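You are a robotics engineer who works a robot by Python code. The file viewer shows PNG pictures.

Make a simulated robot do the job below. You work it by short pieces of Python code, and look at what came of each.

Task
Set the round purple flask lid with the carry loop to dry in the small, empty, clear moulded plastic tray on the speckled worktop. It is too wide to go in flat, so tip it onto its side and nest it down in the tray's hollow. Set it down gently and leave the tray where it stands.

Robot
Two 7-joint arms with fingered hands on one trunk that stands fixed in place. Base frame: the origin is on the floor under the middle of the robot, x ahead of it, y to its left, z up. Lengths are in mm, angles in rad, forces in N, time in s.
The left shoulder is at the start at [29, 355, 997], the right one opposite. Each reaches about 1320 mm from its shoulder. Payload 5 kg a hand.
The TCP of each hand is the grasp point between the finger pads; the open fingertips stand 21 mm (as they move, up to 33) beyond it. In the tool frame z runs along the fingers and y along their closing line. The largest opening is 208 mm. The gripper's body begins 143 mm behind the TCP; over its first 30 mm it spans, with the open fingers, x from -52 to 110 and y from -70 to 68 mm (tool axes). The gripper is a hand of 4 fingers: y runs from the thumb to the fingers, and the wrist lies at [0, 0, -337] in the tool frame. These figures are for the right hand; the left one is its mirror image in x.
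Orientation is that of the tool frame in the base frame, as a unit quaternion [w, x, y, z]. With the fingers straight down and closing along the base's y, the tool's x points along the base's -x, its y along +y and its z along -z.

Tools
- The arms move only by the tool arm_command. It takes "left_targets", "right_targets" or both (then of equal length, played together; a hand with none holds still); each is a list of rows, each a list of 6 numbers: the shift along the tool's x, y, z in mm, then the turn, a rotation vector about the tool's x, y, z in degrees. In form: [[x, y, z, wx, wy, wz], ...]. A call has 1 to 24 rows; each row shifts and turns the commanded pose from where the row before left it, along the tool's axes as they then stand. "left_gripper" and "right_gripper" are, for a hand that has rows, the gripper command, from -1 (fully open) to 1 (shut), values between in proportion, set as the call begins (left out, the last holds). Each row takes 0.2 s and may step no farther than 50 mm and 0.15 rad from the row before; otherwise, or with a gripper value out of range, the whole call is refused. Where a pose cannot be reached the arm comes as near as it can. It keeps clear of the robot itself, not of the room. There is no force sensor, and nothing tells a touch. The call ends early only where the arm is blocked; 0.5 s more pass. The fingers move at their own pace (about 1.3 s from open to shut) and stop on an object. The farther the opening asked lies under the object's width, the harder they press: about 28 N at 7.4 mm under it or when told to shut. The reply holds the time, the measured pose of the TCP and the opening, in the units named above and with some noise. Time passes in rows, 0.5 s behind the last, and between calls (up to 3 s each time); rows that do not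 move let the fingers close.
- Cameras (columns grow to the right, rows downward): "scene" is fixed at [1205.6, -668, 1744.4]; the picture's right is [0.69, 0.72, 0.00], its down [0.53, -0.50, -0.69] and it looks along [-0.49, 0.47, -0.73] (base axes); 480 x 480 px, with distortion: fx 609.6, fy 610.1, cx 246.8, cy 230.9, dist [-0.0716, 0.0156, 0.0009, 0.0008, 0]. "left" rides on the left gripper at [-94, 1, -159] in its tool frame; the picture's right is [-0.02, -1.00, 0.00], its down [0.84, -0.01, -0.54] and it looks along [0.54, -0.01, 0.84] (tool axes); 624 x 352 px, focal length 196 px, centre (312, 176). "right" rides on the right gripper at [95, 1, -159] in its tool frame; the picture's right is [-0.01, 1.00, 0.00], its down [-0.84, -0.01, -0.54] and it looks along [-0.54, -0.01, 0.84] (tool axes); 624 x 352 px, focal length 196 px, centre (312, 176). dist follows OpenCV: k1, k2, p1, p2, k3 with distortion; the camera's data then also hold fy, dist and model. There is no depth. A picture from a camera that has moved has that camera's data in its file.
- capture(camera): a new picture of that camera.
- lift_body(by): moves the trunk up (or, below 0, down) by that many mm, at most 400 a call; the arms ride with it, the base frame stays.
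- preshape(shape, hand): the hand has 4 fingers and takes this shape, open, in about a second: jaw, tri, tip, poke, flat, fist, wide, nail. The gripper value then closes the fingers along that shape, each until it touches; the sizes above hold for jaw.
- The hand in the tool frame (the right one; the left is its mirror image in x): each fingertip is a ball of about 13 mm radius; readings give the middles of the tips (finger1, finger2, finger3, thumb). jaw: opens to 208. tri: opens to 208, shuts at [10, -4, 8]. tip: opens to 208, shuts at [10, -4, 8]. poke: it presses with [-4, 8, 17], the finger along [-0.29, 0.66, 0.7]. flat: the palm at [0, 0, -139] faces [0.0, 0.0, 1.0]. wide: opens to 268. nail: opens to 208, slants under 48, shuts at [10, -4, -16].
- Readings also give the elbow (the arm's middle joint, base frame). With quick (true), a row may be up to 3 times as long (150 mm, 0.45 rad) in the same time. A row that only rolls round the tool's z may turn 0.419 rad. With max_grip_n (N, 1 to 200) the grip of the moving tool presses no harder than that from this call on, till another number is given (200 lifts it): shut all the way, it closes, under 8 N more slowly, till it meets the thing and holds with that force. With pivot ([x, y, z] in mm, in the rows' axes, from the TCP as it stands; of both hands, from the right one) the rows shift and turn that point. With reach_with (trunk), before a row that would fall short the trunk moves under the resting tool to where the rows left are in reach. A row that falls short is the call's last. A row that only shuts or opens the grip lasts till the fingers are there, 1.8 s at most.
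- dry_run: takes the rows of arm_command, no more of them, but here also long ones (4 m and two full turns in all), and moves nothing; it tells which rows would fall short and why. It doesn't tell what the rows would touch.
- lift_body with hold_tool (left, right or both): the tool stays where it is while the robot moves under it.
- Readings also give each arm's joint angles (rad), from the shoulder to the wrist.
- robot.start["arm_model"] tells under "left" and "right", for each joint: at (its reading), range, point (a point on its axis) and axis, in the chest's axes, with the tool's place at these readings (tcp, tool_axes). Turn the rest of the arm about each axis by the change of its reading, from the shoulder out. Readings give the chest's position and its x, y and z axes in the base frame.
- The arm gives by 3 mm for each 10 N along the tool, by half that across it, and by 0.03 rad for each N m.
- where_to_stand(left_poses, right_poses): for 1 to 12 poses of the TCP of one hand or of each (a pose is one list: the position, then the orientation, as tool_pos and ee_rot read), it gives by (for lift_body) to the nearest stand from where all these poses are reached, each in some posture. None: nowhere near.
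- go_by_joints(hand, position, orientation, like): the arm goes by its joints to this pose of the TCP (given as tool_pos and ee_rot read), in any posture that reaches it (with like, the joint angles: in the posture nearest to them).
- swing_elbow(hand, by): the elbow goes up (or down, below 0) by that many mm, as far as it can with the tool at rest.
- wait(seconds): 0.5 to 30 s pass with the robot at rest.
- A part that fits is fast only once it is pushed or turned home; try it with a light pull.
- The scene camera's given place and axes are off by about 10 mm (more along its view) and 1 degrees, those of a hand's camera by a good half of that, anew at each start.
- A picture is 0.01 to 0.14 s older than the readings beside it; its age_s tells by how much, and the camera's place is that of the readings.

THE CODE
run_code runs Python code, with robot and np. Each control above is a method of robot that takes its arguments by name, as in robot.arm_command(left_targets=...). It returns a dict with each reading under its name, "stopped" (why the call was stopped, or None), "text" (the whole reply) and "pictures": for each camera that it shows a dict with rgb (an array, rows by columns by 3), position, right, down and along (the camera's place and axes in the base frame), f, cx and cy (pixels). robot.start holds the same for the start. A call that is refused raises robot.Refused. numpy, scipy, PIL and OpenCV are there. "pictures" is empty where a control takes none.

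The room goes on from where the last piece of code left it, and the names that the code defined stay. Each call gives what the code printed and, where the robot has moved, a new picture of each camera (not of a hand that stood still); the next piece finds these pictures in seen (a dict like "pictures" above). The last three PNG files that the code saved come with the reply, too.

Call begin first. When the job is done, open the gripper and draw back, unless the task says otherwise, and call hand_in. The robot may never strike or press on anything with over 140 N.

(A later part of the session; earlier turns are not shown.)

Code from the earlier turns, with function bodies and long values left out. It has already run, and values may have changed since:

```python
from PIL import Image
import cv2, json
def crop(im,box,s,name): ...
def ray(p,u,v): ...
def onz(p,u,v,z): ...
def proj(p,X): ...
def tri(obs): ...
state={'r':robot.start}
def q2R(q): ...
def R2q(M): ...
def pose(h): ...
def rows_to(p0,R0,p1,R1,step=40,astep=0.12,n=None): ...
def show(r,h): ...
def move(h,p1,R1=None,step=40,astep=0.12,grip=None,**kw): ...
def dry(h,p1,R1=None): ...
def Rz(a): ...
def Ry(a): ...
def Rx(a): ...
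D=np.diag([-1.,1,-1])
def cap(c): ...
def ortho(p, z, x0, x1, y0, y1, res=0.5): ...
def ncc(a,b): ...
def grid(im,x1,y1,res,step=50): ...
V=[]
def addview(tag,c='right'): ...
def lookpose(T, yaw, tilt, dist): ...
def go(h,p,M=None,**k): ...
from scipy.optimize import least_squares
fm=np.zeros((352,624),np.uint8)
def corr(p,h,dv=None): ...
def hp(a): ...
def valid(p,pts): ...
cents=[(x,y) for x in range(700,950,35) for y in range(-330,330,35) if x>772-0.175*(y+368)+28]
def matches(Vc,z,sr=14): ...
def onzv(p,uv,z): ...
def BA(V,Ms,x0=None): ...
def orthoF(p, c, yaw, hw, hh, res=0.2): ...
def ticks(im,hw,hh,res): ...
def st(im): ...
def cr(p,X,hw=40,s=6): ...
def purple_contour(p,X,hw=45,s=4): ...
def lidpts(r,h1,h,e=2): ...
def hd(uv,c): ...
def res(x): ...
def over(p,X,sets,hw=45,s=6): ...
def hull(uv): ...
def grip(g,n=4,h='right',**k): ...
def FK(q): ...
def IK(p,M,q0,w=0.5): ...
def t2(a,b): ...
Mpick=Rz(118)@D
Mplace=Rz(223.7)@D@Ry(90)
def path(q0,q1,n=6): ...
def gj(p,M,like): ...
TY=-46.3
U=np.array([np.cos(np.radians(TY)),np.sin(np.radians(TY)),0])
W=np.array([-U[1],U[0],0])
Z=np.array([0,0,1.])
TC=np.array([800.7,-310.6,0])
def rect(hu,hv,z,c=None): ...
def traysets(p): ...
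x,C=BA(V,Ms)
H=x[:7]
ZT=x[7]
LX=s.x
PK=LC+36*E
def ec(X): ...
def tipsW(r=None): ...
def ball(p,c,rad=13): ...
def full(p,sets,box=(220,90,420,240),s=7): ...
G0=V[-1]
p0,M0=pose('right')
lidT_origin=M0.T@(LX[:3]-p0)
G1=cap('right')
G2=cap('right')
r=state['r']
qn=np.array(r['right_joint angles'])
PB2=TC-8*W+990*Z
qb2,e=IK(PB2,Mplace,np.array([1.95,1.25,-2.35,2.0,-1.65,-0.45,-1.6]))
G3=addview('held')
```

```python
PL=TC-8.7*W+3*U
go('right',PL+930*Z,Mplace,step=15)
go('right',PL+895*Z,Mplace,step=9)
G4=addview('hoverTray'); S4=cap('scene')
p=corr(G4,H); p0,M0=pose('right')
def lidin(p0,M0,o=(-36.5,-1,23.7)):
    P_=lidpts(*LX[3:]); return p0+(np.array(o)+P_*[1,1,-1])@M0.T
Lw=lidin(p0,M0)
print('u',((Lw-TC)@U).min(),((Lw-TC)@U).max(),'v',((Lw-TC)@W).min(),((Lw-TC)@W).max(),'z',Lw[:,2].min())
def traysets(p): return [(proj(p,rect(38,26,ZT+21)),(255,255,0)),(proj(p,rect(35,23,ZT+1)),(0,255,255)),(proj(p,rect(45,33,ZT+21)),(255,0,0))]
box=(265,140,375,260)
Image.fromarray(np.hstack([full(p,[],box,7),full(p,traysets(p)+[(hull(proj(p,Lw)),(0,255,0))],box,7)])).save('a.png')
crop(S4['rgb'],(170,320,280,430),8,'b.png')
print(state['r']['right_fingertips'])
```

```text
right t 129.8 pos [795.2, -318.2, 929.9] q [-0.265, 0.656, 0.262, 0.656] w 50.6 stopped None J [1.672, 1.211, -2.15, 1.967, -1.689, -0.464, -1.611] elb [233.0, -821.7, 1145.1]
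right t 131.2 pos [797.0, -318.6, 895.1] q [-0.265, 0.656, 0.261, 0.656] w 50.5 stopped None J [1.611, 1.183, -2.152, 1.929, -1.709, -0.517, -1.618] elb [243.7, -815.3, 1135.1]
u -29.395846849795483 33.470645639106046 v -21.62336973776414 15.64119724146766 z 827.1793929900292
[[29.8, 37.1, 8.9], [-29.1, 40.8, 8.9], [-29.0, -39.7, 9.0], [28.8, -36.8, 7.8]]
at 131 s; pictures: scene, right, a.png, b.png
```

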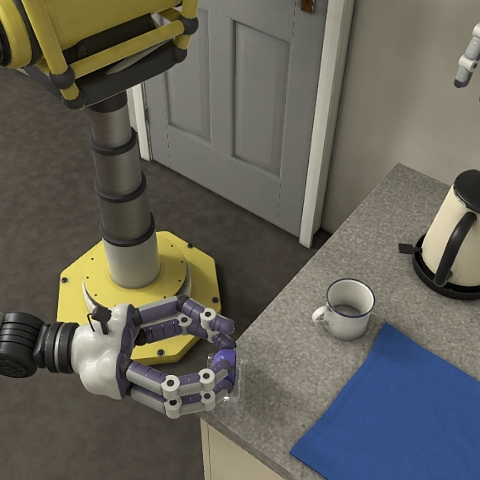

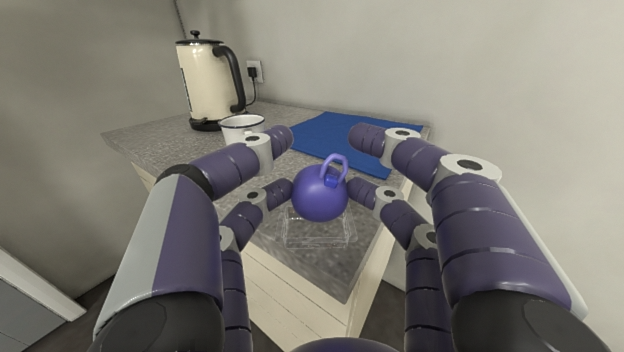

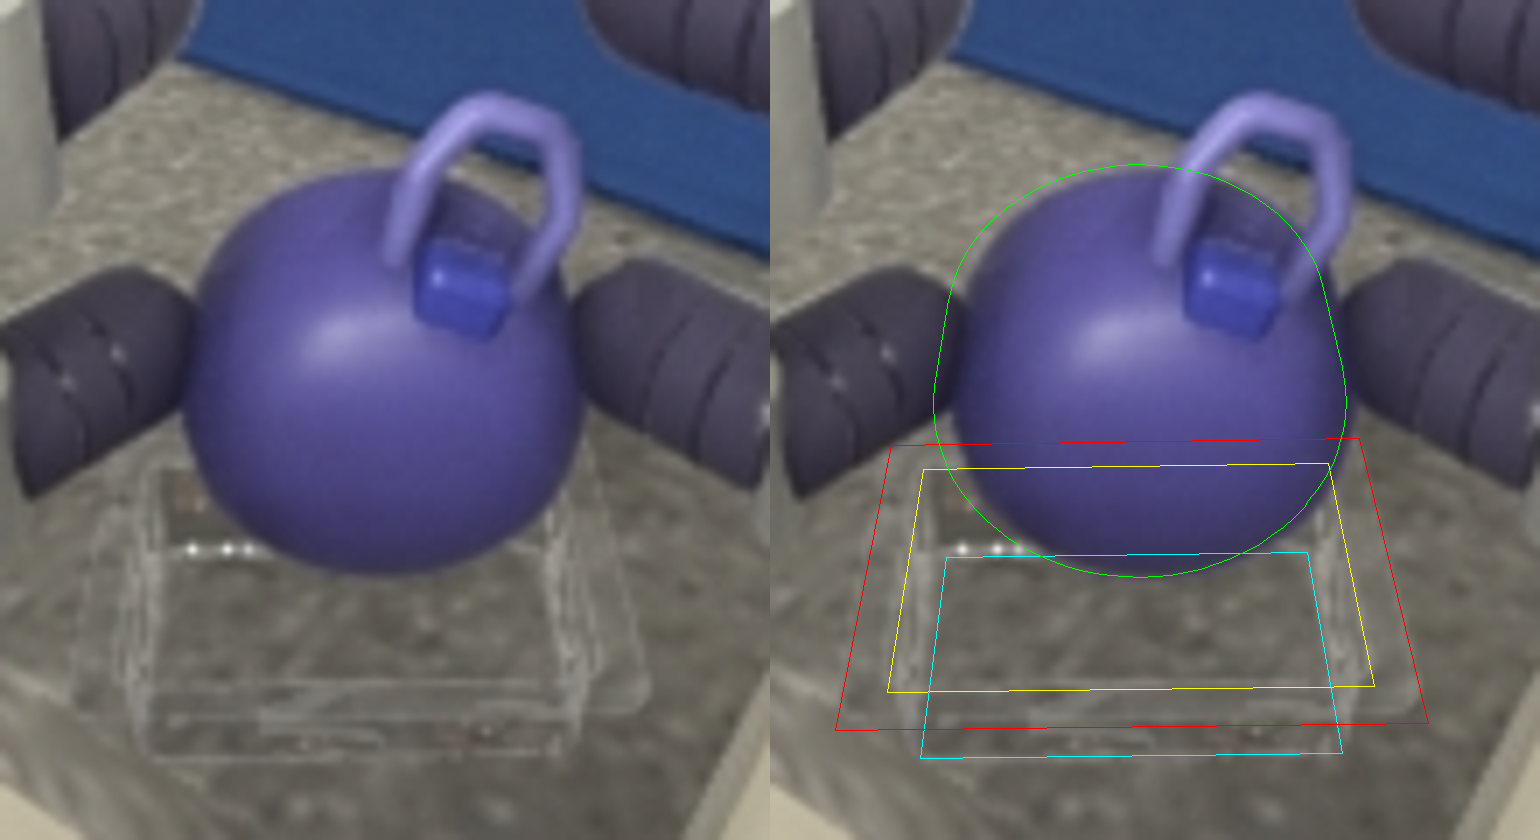

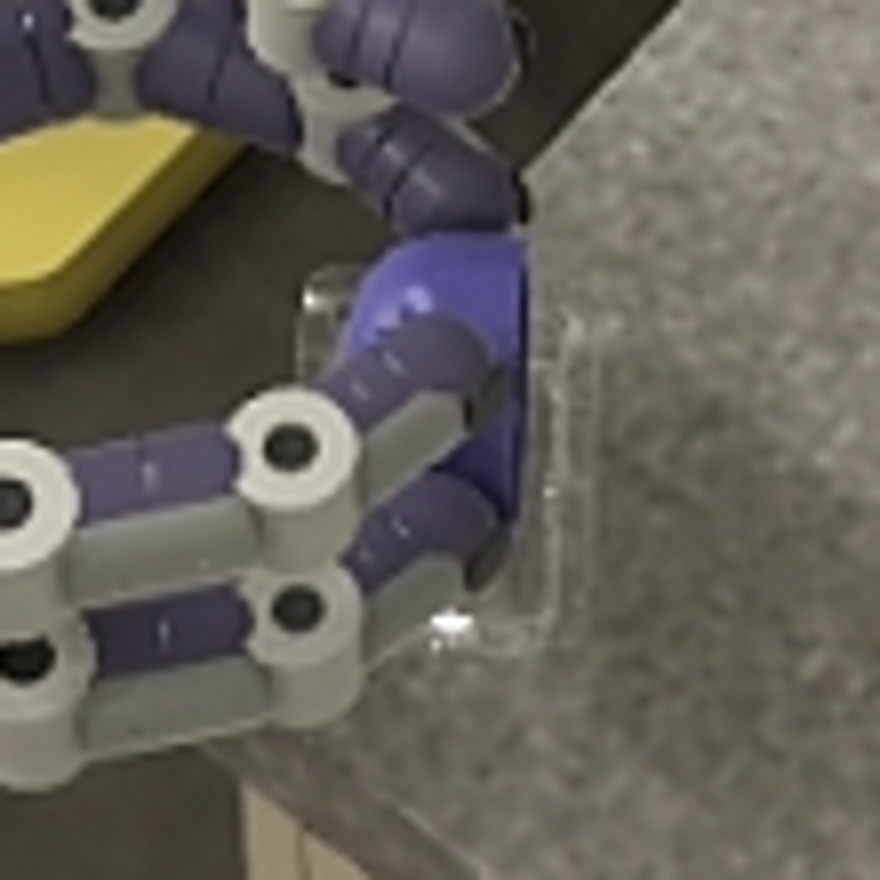

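```python
r=robot.arm_command(right_targets=[[-2,-1.5,0.5,0,0,0]]+[[-3.2,0,0,0,0,0]]*6); state['r']=r; show(r,'right')
def check(tag):
    global G5
    G5=addview(tag); S5=cap('scene')
    p=corr(G5,H); p0,M0=pose('right'); Lw=lidin(p0,M0,(-36.5,0.5,23.7))
    print('u',((Lw-TC)@U).min(),((Lw-TC)@U).max(),'v',((Lw-TC)@W).min(),((Lw-TC)@W).max(),'z',Lw[:,2].min(), 'tips z',tipsW()[:,2])
    Image.fromarray(np.hstack([full(p,[],box,7),full(p,traysets(p)+[(hull(proj(p,Lw)),(0,255,0))],box,7)])).save('a.png')
    crop(S5['rgb'],(170,320,280,430),8,'b.png')
    print(state['r']['right_fingertips'])
check('in1')
```

```text
right t 133.2 pos [797.5, -318.1, 873.9] q [-0.264, 0.657, 0.26, 0.656] w 50.2 stopped None J [1.573, 1.168, -2.15, 1.909, -1.712, -0.545, -1.628] elb [247.3, -810.0, 1122.4]
u -27.92271582870877 35.00981092587473 v -20.966557834440653 16.33821953304116 z 805.9679207881281 tips z [903.49 845.28 845.14 902.92]
[[29.8, 37.1, 8.9], [-28.4, 39.7, 8.7], [-29.0, -39.7, 9.0], [28.8, -36.8, 7.8]]
at 133 s; pictures: scene, right, a.png, b.png
```

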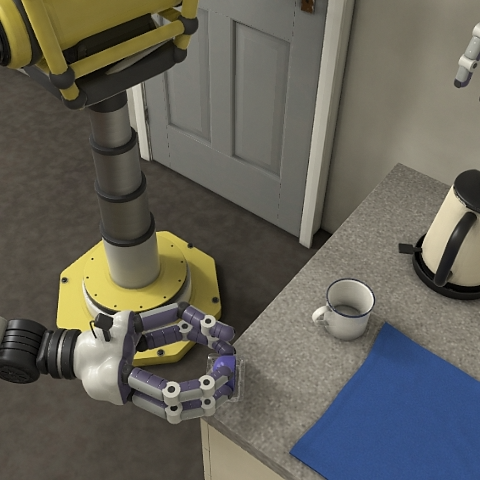

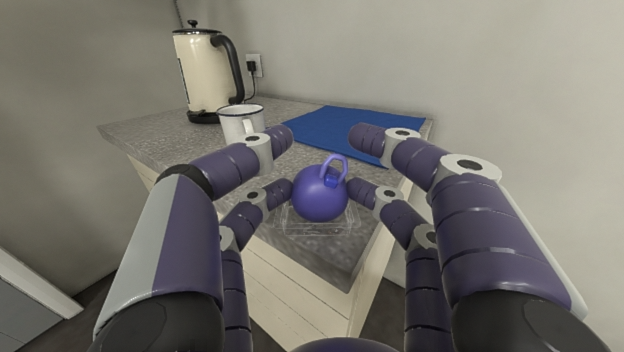

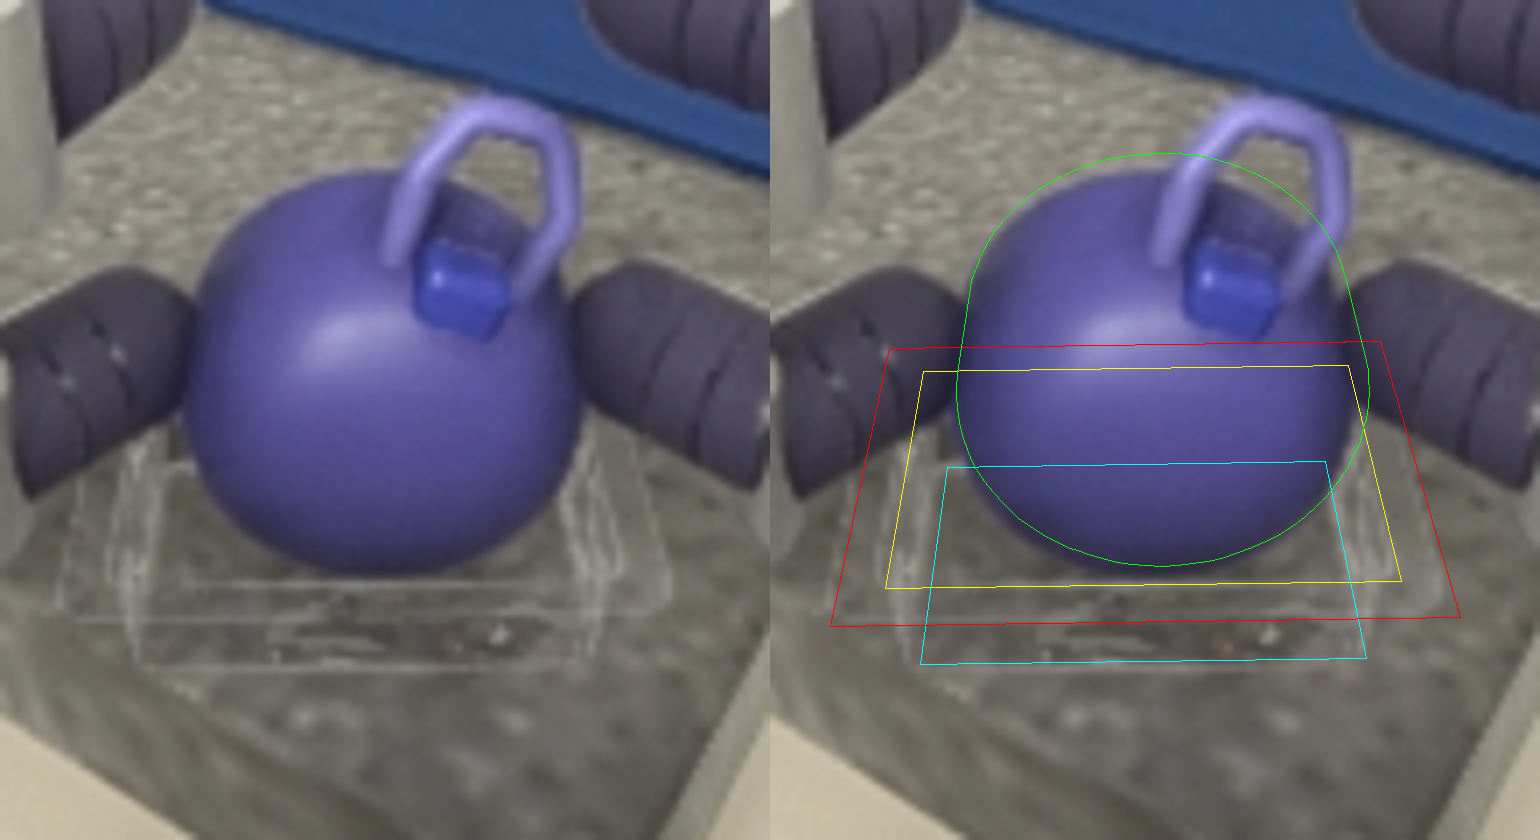

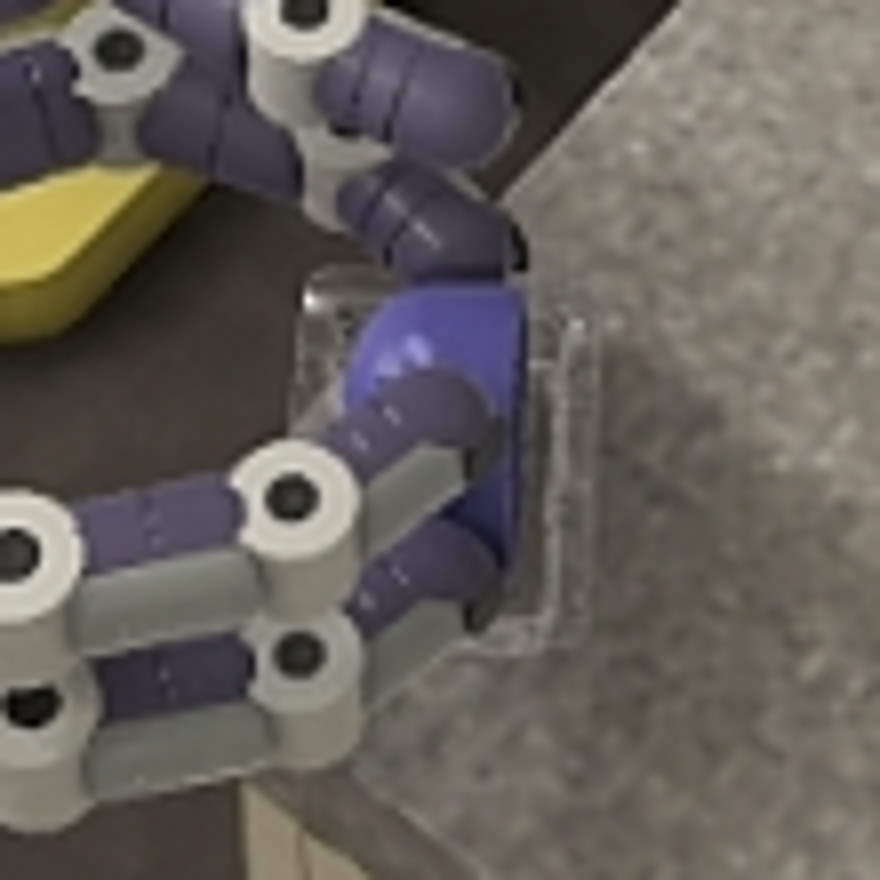

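```python
def shift(a,b,bx):
    A=cv2.resize(a['rgb'][bx[1]:bx[3],bx[0]:bx[2]],None,fx=8,fy=8,interpolation=cv2.INTER_CUBIC).astype(np.float32)
    B=cv2.resize(b['rgb'][bx[1]-4:bx[3]+4,bx[0]-4:bx[2]+4],None,fx=8,fy=8,interpolation=cv2.INTER_CUBIC).astype(np.float32)
    m=cv2.matchTemplate(B,A,cv2.TM_CCOEFF_NORMED); _,v,_,l=cv2.minMaxLoc(m); return (l[0]-32)/8,(l[1]-32)/8,round(v,2)
ref=G5
for i in range(4):
    r=robot.arm_command(right_targets=[[-0.75,0,0,0,0,0]]*2); state['r']=r
    g=cap('right'); sh=shift(ref,g,(318,166,340,192))
    print(r['right_tool_pos'],g['position'],'lid',sh,'finger',shift(ref,g,(352,184,400,204)),r['stopped'])
    if sh[1]<-0.35: break
check('in2')
```

```text
[797.1, -318.6, 872.3] [ 683.8 -429.2  966.8] lid (0.0, -0.125, 0.99) finger (0.0, 0.0, 1.0) None
[797.2, -318.4, 872.2] [ 683.8 -429.   966.5] lid (-0.125, -0.25, 0.99) finger (0.0, 0.0, 1.0) None
[796.0, -318.0, 874.8] [ 683.5 -427.7  964.3] lid (0.0, -0.625, 0.98) finger (0.125, 0.0, 1.0) None
u -28.93096826415854 33.96383617488678 v -21.857276726697023 15.481900985868432 z 806.877882807782 tips z [904.53 845.82 846.25 903.74]
[[29.8, 37.1, 8.9], [-28.9, 39.0, 7.5], [-28.7, -39.6, 7.7], [28.8, -36.8, 7.8]]
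at 136 s; pictures: scene, right, a.png, b.png
```

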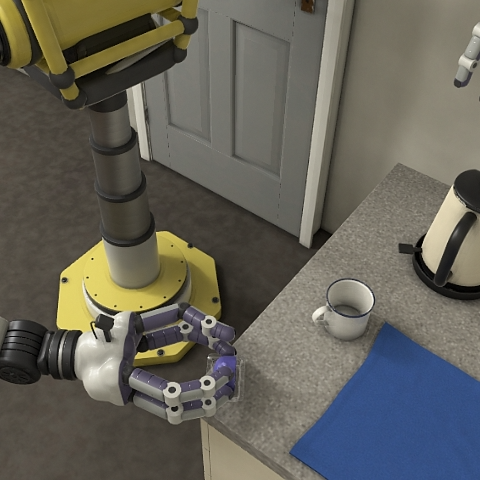

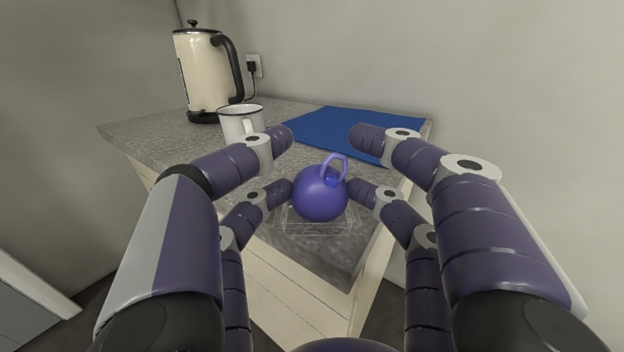

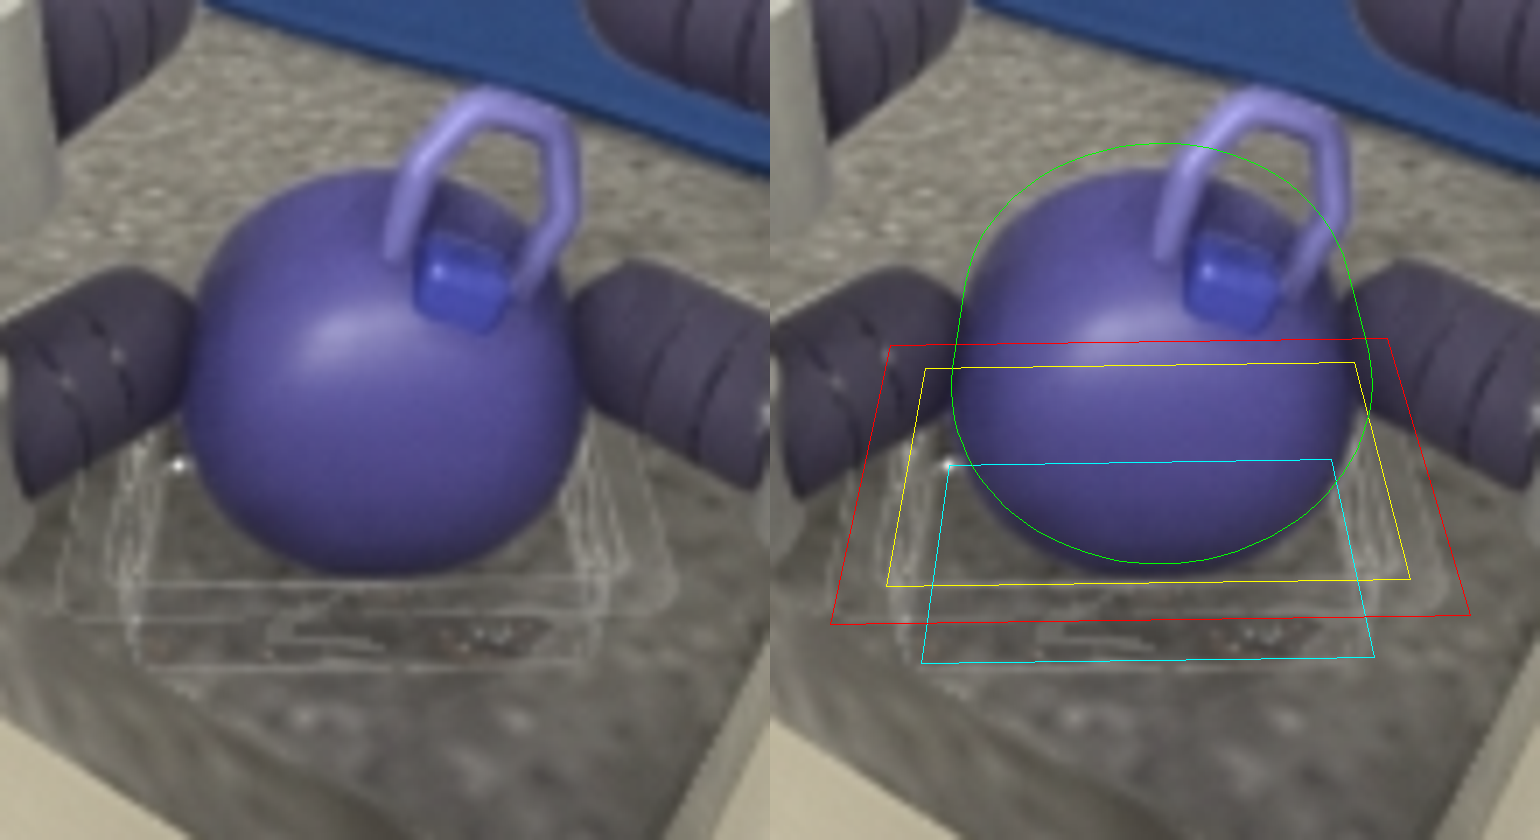

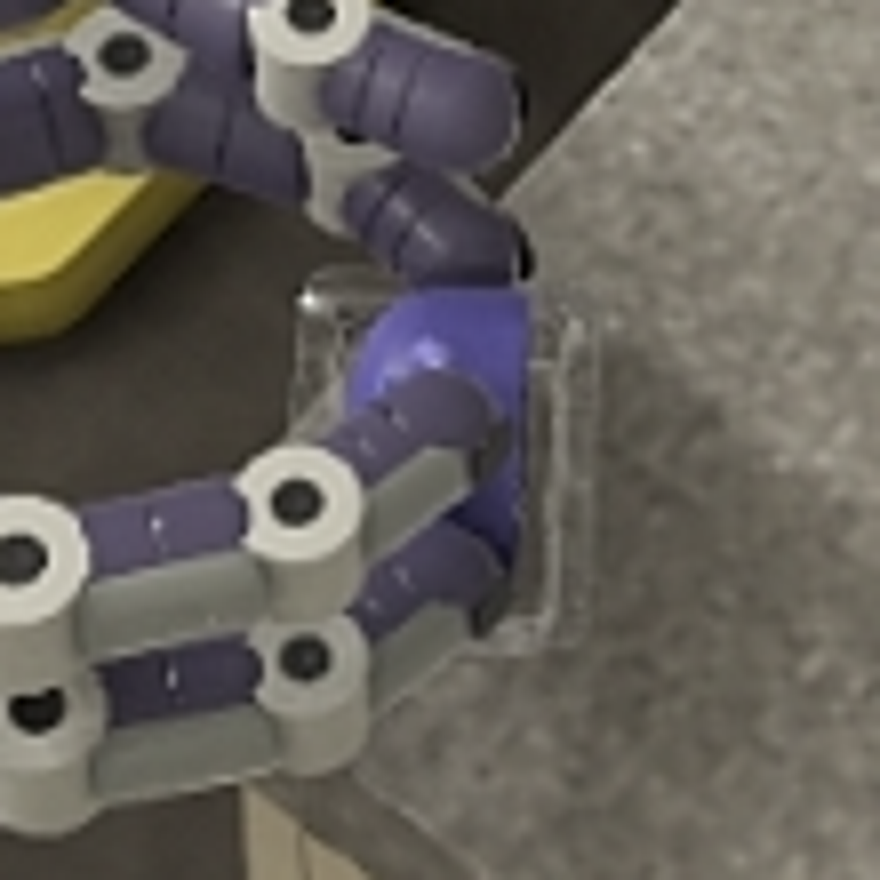

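```python
r=robot.arm_command(right_targets=[[1,0,0,0,0,0]]*2); state['r']=r; show(r,'right')
seq=[cap('right')]
for w in (55,60,66,74):
    grip(1-2*w/208,1); seq.append(cap('right'))
state['r']=robot.wait(seconds=1.5)
seq.append(cap('right')); show(state['r'],'right')
ims=[full(g,[],box,4) for g in seq]
Image.fromarray(np.vstack([np.hstack(ims[:3]),np.hstack(ims[3:])])).save('a.png')
crop(cap('scene')['rgb'],(170,320,280,430),8,'b.png')
```

```text
right t 136.0 pos [795.7, -318.2, 875.0] q [-0.265, 0.656, 0.261, 0.657] w 50.7 stopped None J [1.566, 1.166, -2.147, 1.906, -1.714, -0.55, -1.63] elb [251.5, -811.9, 1122.1]
0.47115384615384615 w 54.5 [[29.4, 39.9, 9.1], [-28.9, 39.0, 7.5], [-28.7, -39.6, 7.7], [28.7, -40.0, 8.2]] None
0.42307692307692313 w 59.4 [[29.3, 42.4, 9.6], [-29.5, 40.2, 7.2], [-28.6, -38.3, 6.8], [29.1, -42.8, 7.1]] None
0.3653846153846154 w 63.5 [[29.0, 45.2, 8.7], [-29.5, 40.2, 7.2], [-28.2, -40.5, 7.4], [28.9, -45.7, 8.1]] None
0.28846153846153844 w 70.6 [[28.8, 49.5, 8.0], [-28.6, 40.6, 6.6], [-28.8, -41.5, 5.9], [29.1, -49.8, 7.6]] None
right t 141.4 pos [796.8, -318.1, 871.6] q [-0.264, 0.657, 0.262, 0.656] w 73.3 stopped None J [1.566, 1.166, -2.149, 1.906, -1.714, -0.548, -1.63] elb [251.5, -811.9, 1122.1]
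at 141 s; pictures: scene, right, a.png, b.png
```

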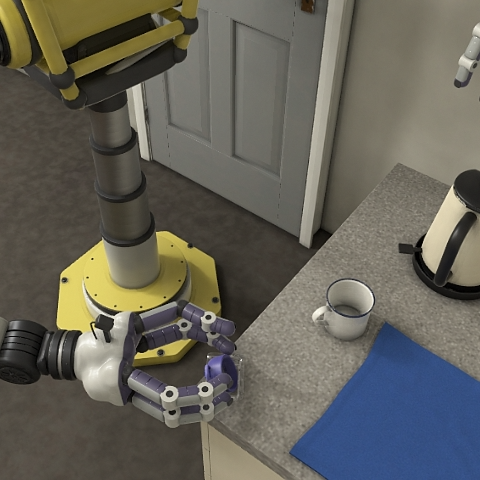

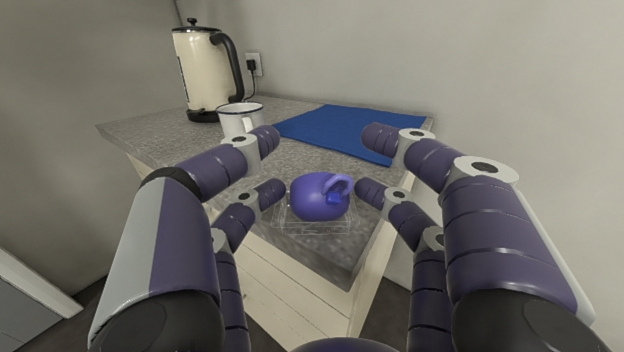

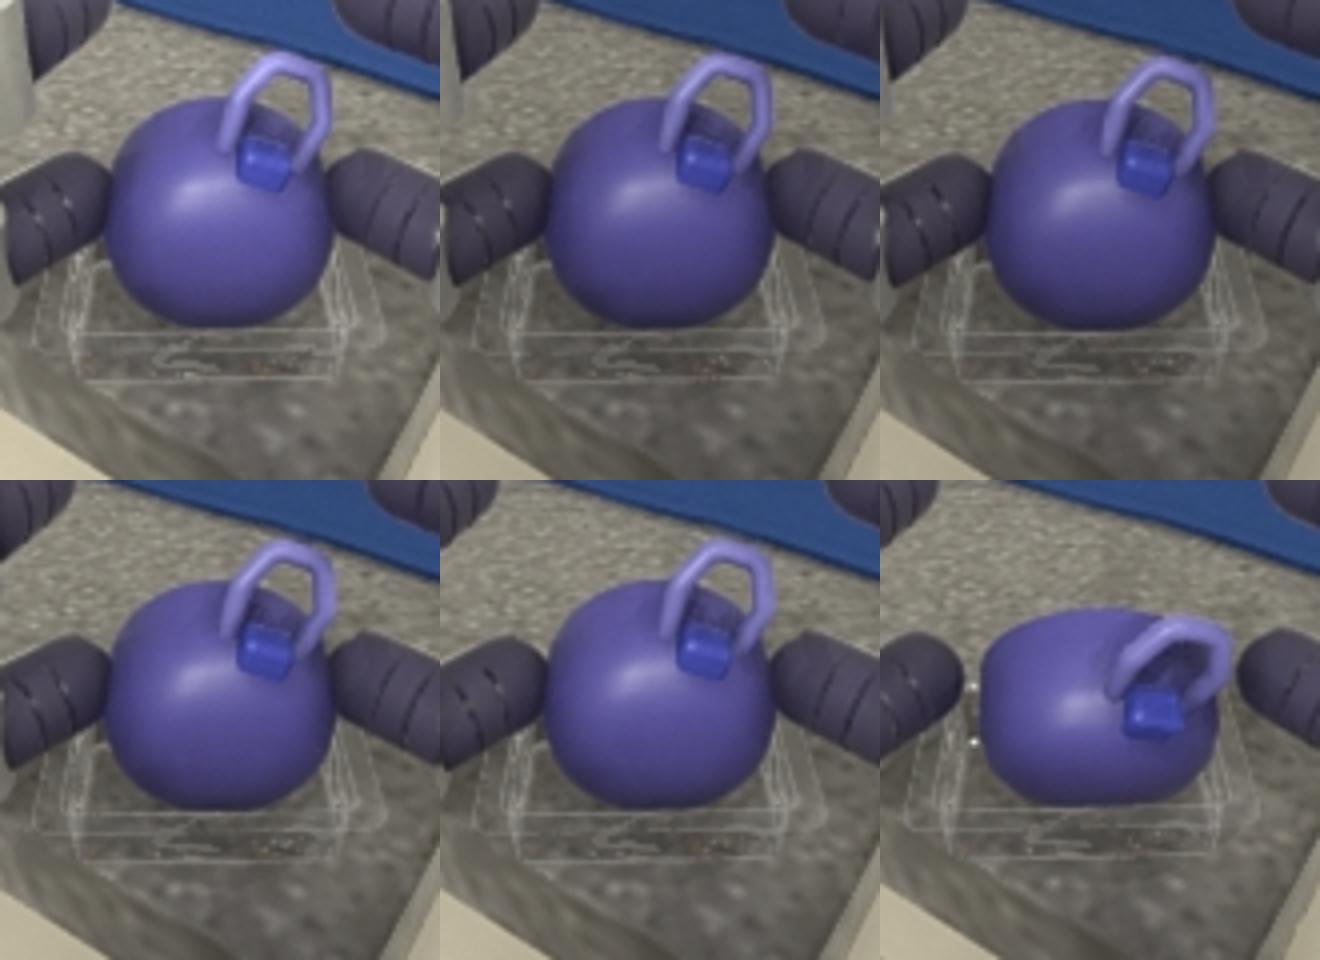

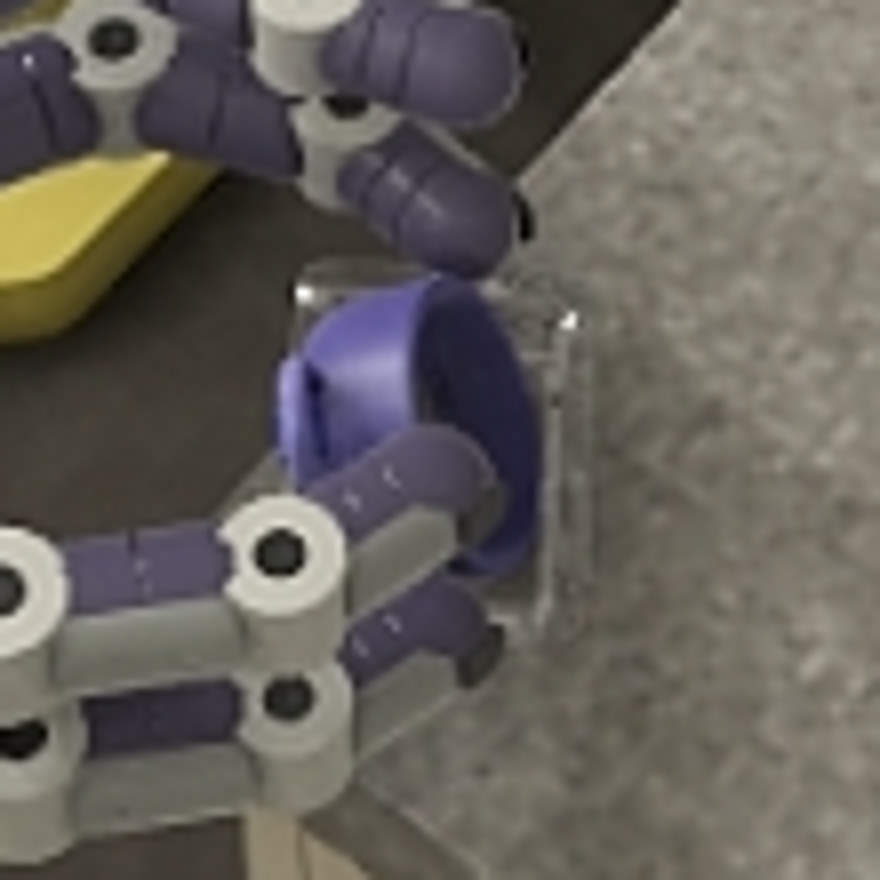

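```python
grip(1-2*130/208,4)
F=[addview('f0')]
go('right',PL+940*Z,Mplace,step=12); robot.wait(seconds=0.5); F.append(addview('f1'))
go('right',PL+70*W+985*Z,Rz(223.7)@D@Ry(65),step=20,astep=0.08); robot.wait(seconds=0.5); F.append(addview('f2'))
Sf=cap('scene')
Image.fromarray(np.hstack([cr(corr(p,H),TC+828*Z,50,5) for p in F])).save('a.png')
crop(Sf['rgb'],(170,320,280,430),8,'b.png')
```

```text
-0.25 w 129.3 [[29.0, 77.8, 8.9], [-29.2, 77.9, 9.2], [-28.6, -77.6, 8.9], [29.0, -77.6, 8.0]] None
right t 144.4 pos [796.3, -318.3, 939.7] q [-0.265, 0.658, 0.263, 0.654] w 129.4 stopped None J [1.679, 1.22, -2.138, 1.976, -1.688, -0.438, -1.606] elb [224.2, -824.2, 1149.0]
right t 146.6 pos [846.8, -270.1, 986.1] q [-0.199, 0.783, 0.311, 0.5] w 129.4 stopped None J [2.236, 0.937, -2.482, 1.936, -0.768, -0.01, -2.115] elb [291.7, -751.9, 1319.0]
at 147 s; pictures: scene, right, a.png, b.png
```

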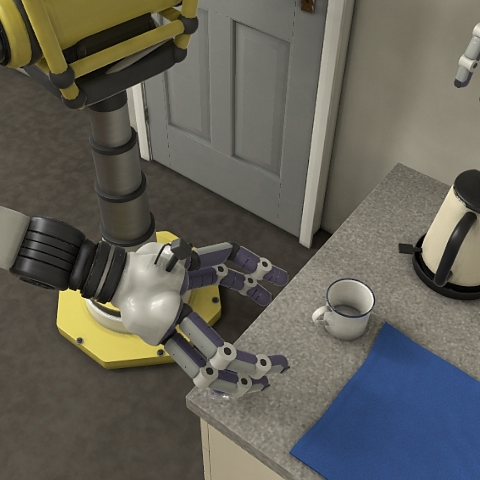

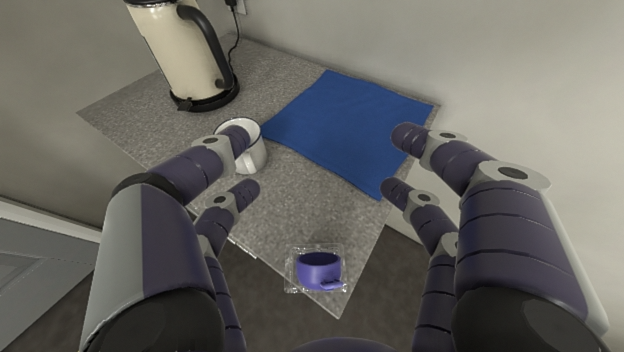

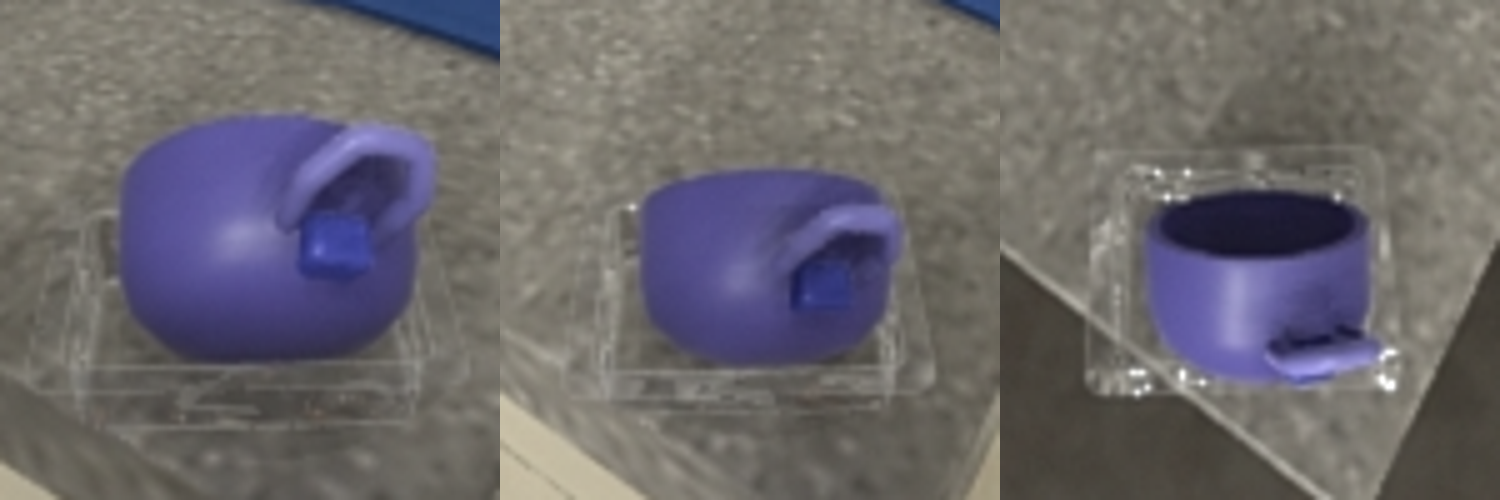

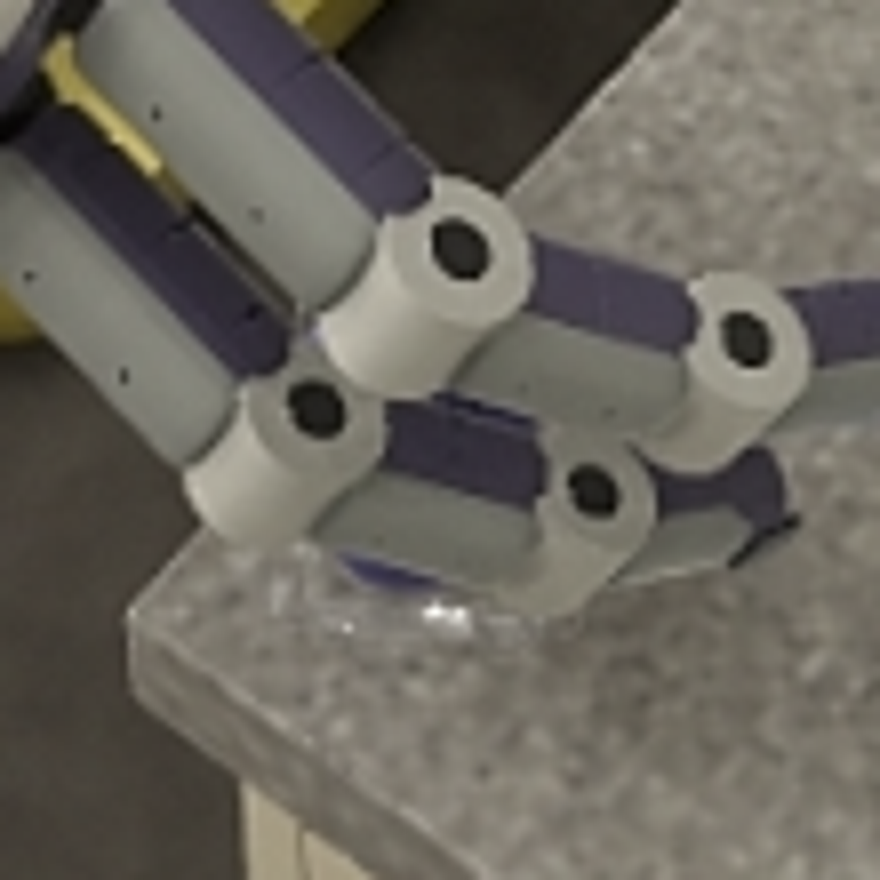

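```python
# refine the new views' camera poses on the speckle
fm_old=fm.copy()
cv2.fillPoly(fm,[np.array([[75,352],[110,170],[240,112],[268,135],[268,200],[230,250],[255,352]]),np.array([[405,352],[410,250],[372,190],[380,115],[450,115],[560,160],[620,352]])],1)
cents0=cents; cents=[c for c in cents0 if np.hypot(c[0]-TC[0],c[1]-TC[1])>70]
VV=V[:14]+F; CC=C[:14]+[corr(p,H) for p in F]
Ms2=matches(CC,ZT,6); x2,CC=BA(VV,Ms2); CF=CC[14:]
print([int((Ms2[:,:2]==i).sum()) for i in range(14,17)])
cf=[purple_contour(p,TC+828*Z,42)[::3] for p in CF]
def lidpose(x):
    a=np.array(-W*np.cos(x[4])+U*np.sin(x[4]))*np.cos(x[3])-Z*np.sin(x[3])
    b=np.cross(a,Z);b/=np.linalg.norm(b);c=np.cross(a,b)
    return TC+x[0]*U+x[1]*W+x[2]*Z+lidpts(31.0,21.1,37.2,2)@np.array([b,c,a])
s=least_squares(lambda x:np.concatenate([hd(proj(p,lidpose(x)),c) for p,c in zip(CF,cf)]),[2,8,838,0.5,0],loss='cauchy',f_scale=0.4)
Lw=lidpose(s.x); print(s.x[:3],np.degrees(s.x[3:]))
print('u',((Lw-TC)@U).min(),((Lw-TC)@U).max(),'v',((Lw-TC)@W).min(),((Lw-TC)@W).max(),'z',Lw[:,2].min(),Lw[:,2].max())
Image.fromarray(np.hstack([over(p,TC+825*Z,traysets(p)+[(hull(proj(p,Lw)),(0,255,0))],48,6) for p in CF])).save('a.png')
Image.fromarray(np.hstack([ticks(st(orthoF(p,TC+(ZT+21)*Z,TY,55,45,0.2)),55,45,0.2) for p in CF])).save('b.png')
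```

```text
h rot deg [-0.3   0.03 -0.03] t [-7.86 -1.16 -2.92] f -0.0003346489950890991 z 798.7697201044015 rms 0.20607562793210493 634 sd [0.05 0.05 0.06] [0.3  0.27 0.59 0.   0.32]
[38, 99, 131]
[  2.2    5.14 841.39] [27.14  0.54]
u -28.803564808036388 33.36965181999233 v -33.75966240025115 19.277141956601852 z 803.2254495967854 868.9731655846225
at 147 s; pictures: a.png, b.png
```

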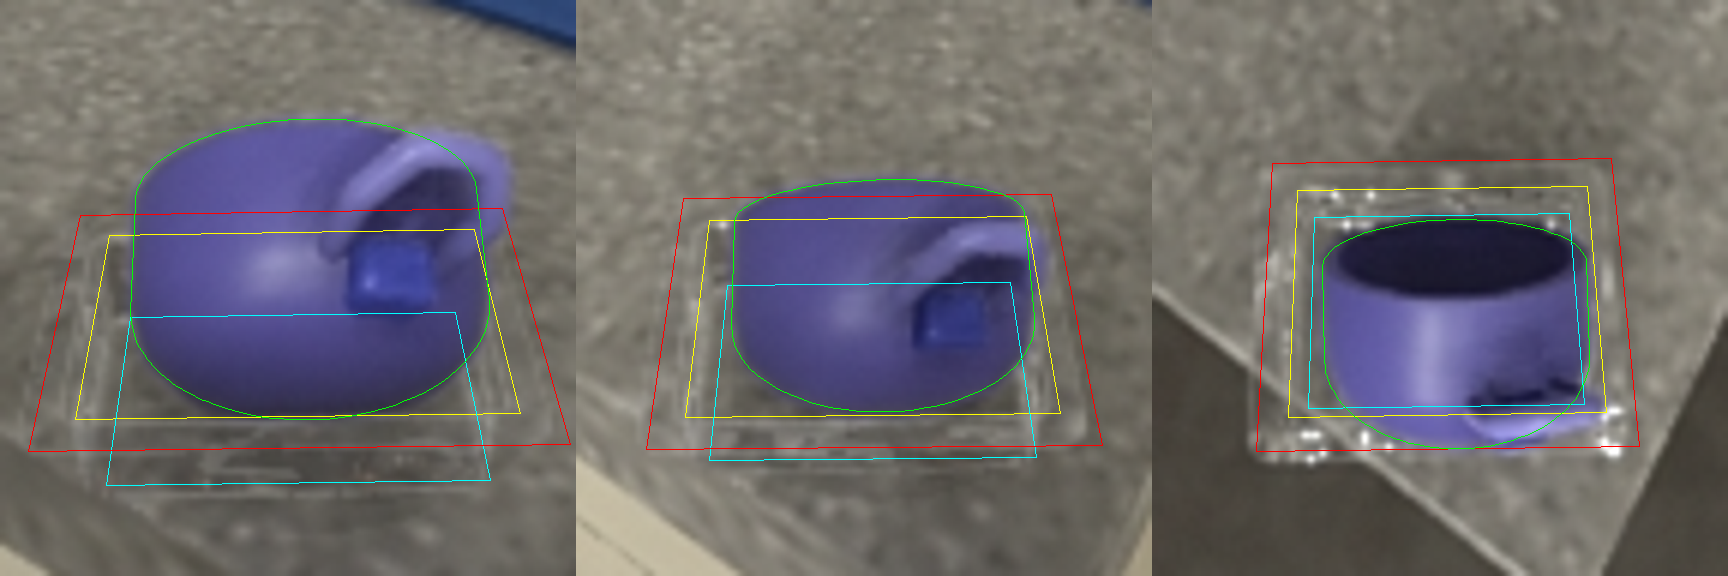

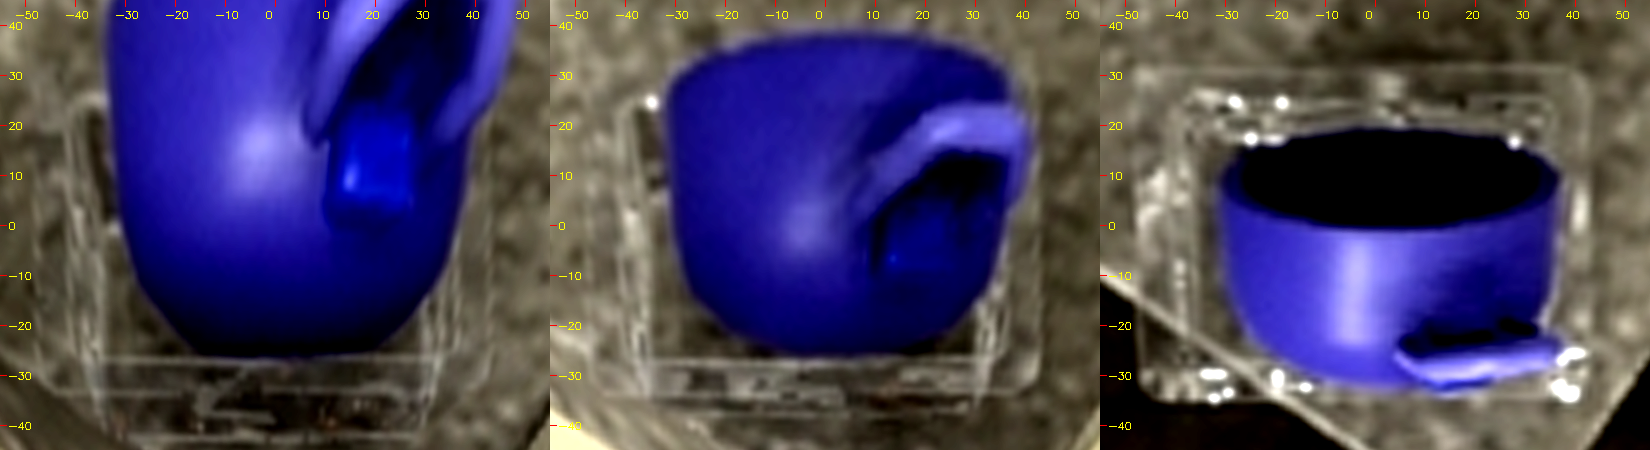

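```python
LP=s.x.copy()
t_=LP[3]; aL=-W*np.cos(t_)-Z*np.sin(t_); eL=-W*np.sin(t_)+Z*np.cos(t_)
O=TC+LP[0]*U+LP[1]*W+LP[2]*Z
pin=O+13.5*aL+7.5*eL
M1=Rz(223.7)@D@Ry(86)
P1=pin-M1@np.array([-29,0,8.5])
print(pin,P1,(P1-TC)@U,(P1-TC)@W)
go('right',P1+75*Z,M1,step=20,astep=0.06)
grip(1-2*100/208,4)
go('right',P1+20*Z,M1,step=10)
go('right',P1,M1,step=5); robot.wait(seconds=0.5)
g=addview('re0'); p=corr(g,H)
Image.fromarray(full(p,[(ball(p,c),(255,255,0)) for c in tipsW()]+[(hull(proj(p,Lw)),(0,255,0))],(230,110,410,250),7)).save('a.png')
crop(cap('scene')['rgb'],(170,320,280,430),8,'b.png')
print([np.round([(c-TC)@U,(c-TC)@W,c[2]],1) for c in tipsW()])
```

```text
[ 794.77 -319.3   841.9 ] [ 790.1  -323.76  871.42] 2.195074249139907 -16.75576020457505
right t 149.6 pos [790.6, -325.0, 945.4] q [-0.253, 0.678, 0.274, 0.633] w 129.4 stopped None J [1.424, 1.288, -1.78, 2.002, -1.836, -0.229, -1.504] elb [196.8, -835.3, 1116.2]
0.038461538461538436 w 99.4 [[27.6, 62.0, 9.0], [-28.7, 62.3, 7.3], [-29.3, -61.4, 9.3], [28.8, -62.1, 7.5]] None
right t 152.7 pos [790.4, -323.1, 890.1] q [-0.253, 0.678, 0.274, 0.634] w 99.5 stopped None J [1.337, 1.253, -1.789, 1.953, -1.847, -0.309, -1.55] elb [208.5, -826.8, 1096.9]
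right t 154.1 pos [789.7, -323.9, 872.5] q [-0.252, 0.68, 0.274, 0.632] w 99.5 stopped None J [1.311, 1.241, -1.792, 1.934, -1.854, -0.33, -1.557] elb [211.1, -827.6, 1088.7]
[array([ 63.9,  -6.1, 899.6]), array([ 64.4, -12. , 843.6]), array([-59.3, -10.1, 842.4]), array([-60.2,  -7.5, 900.4])]
at 155 s; pictures: scene, right, a.png, b.png
```

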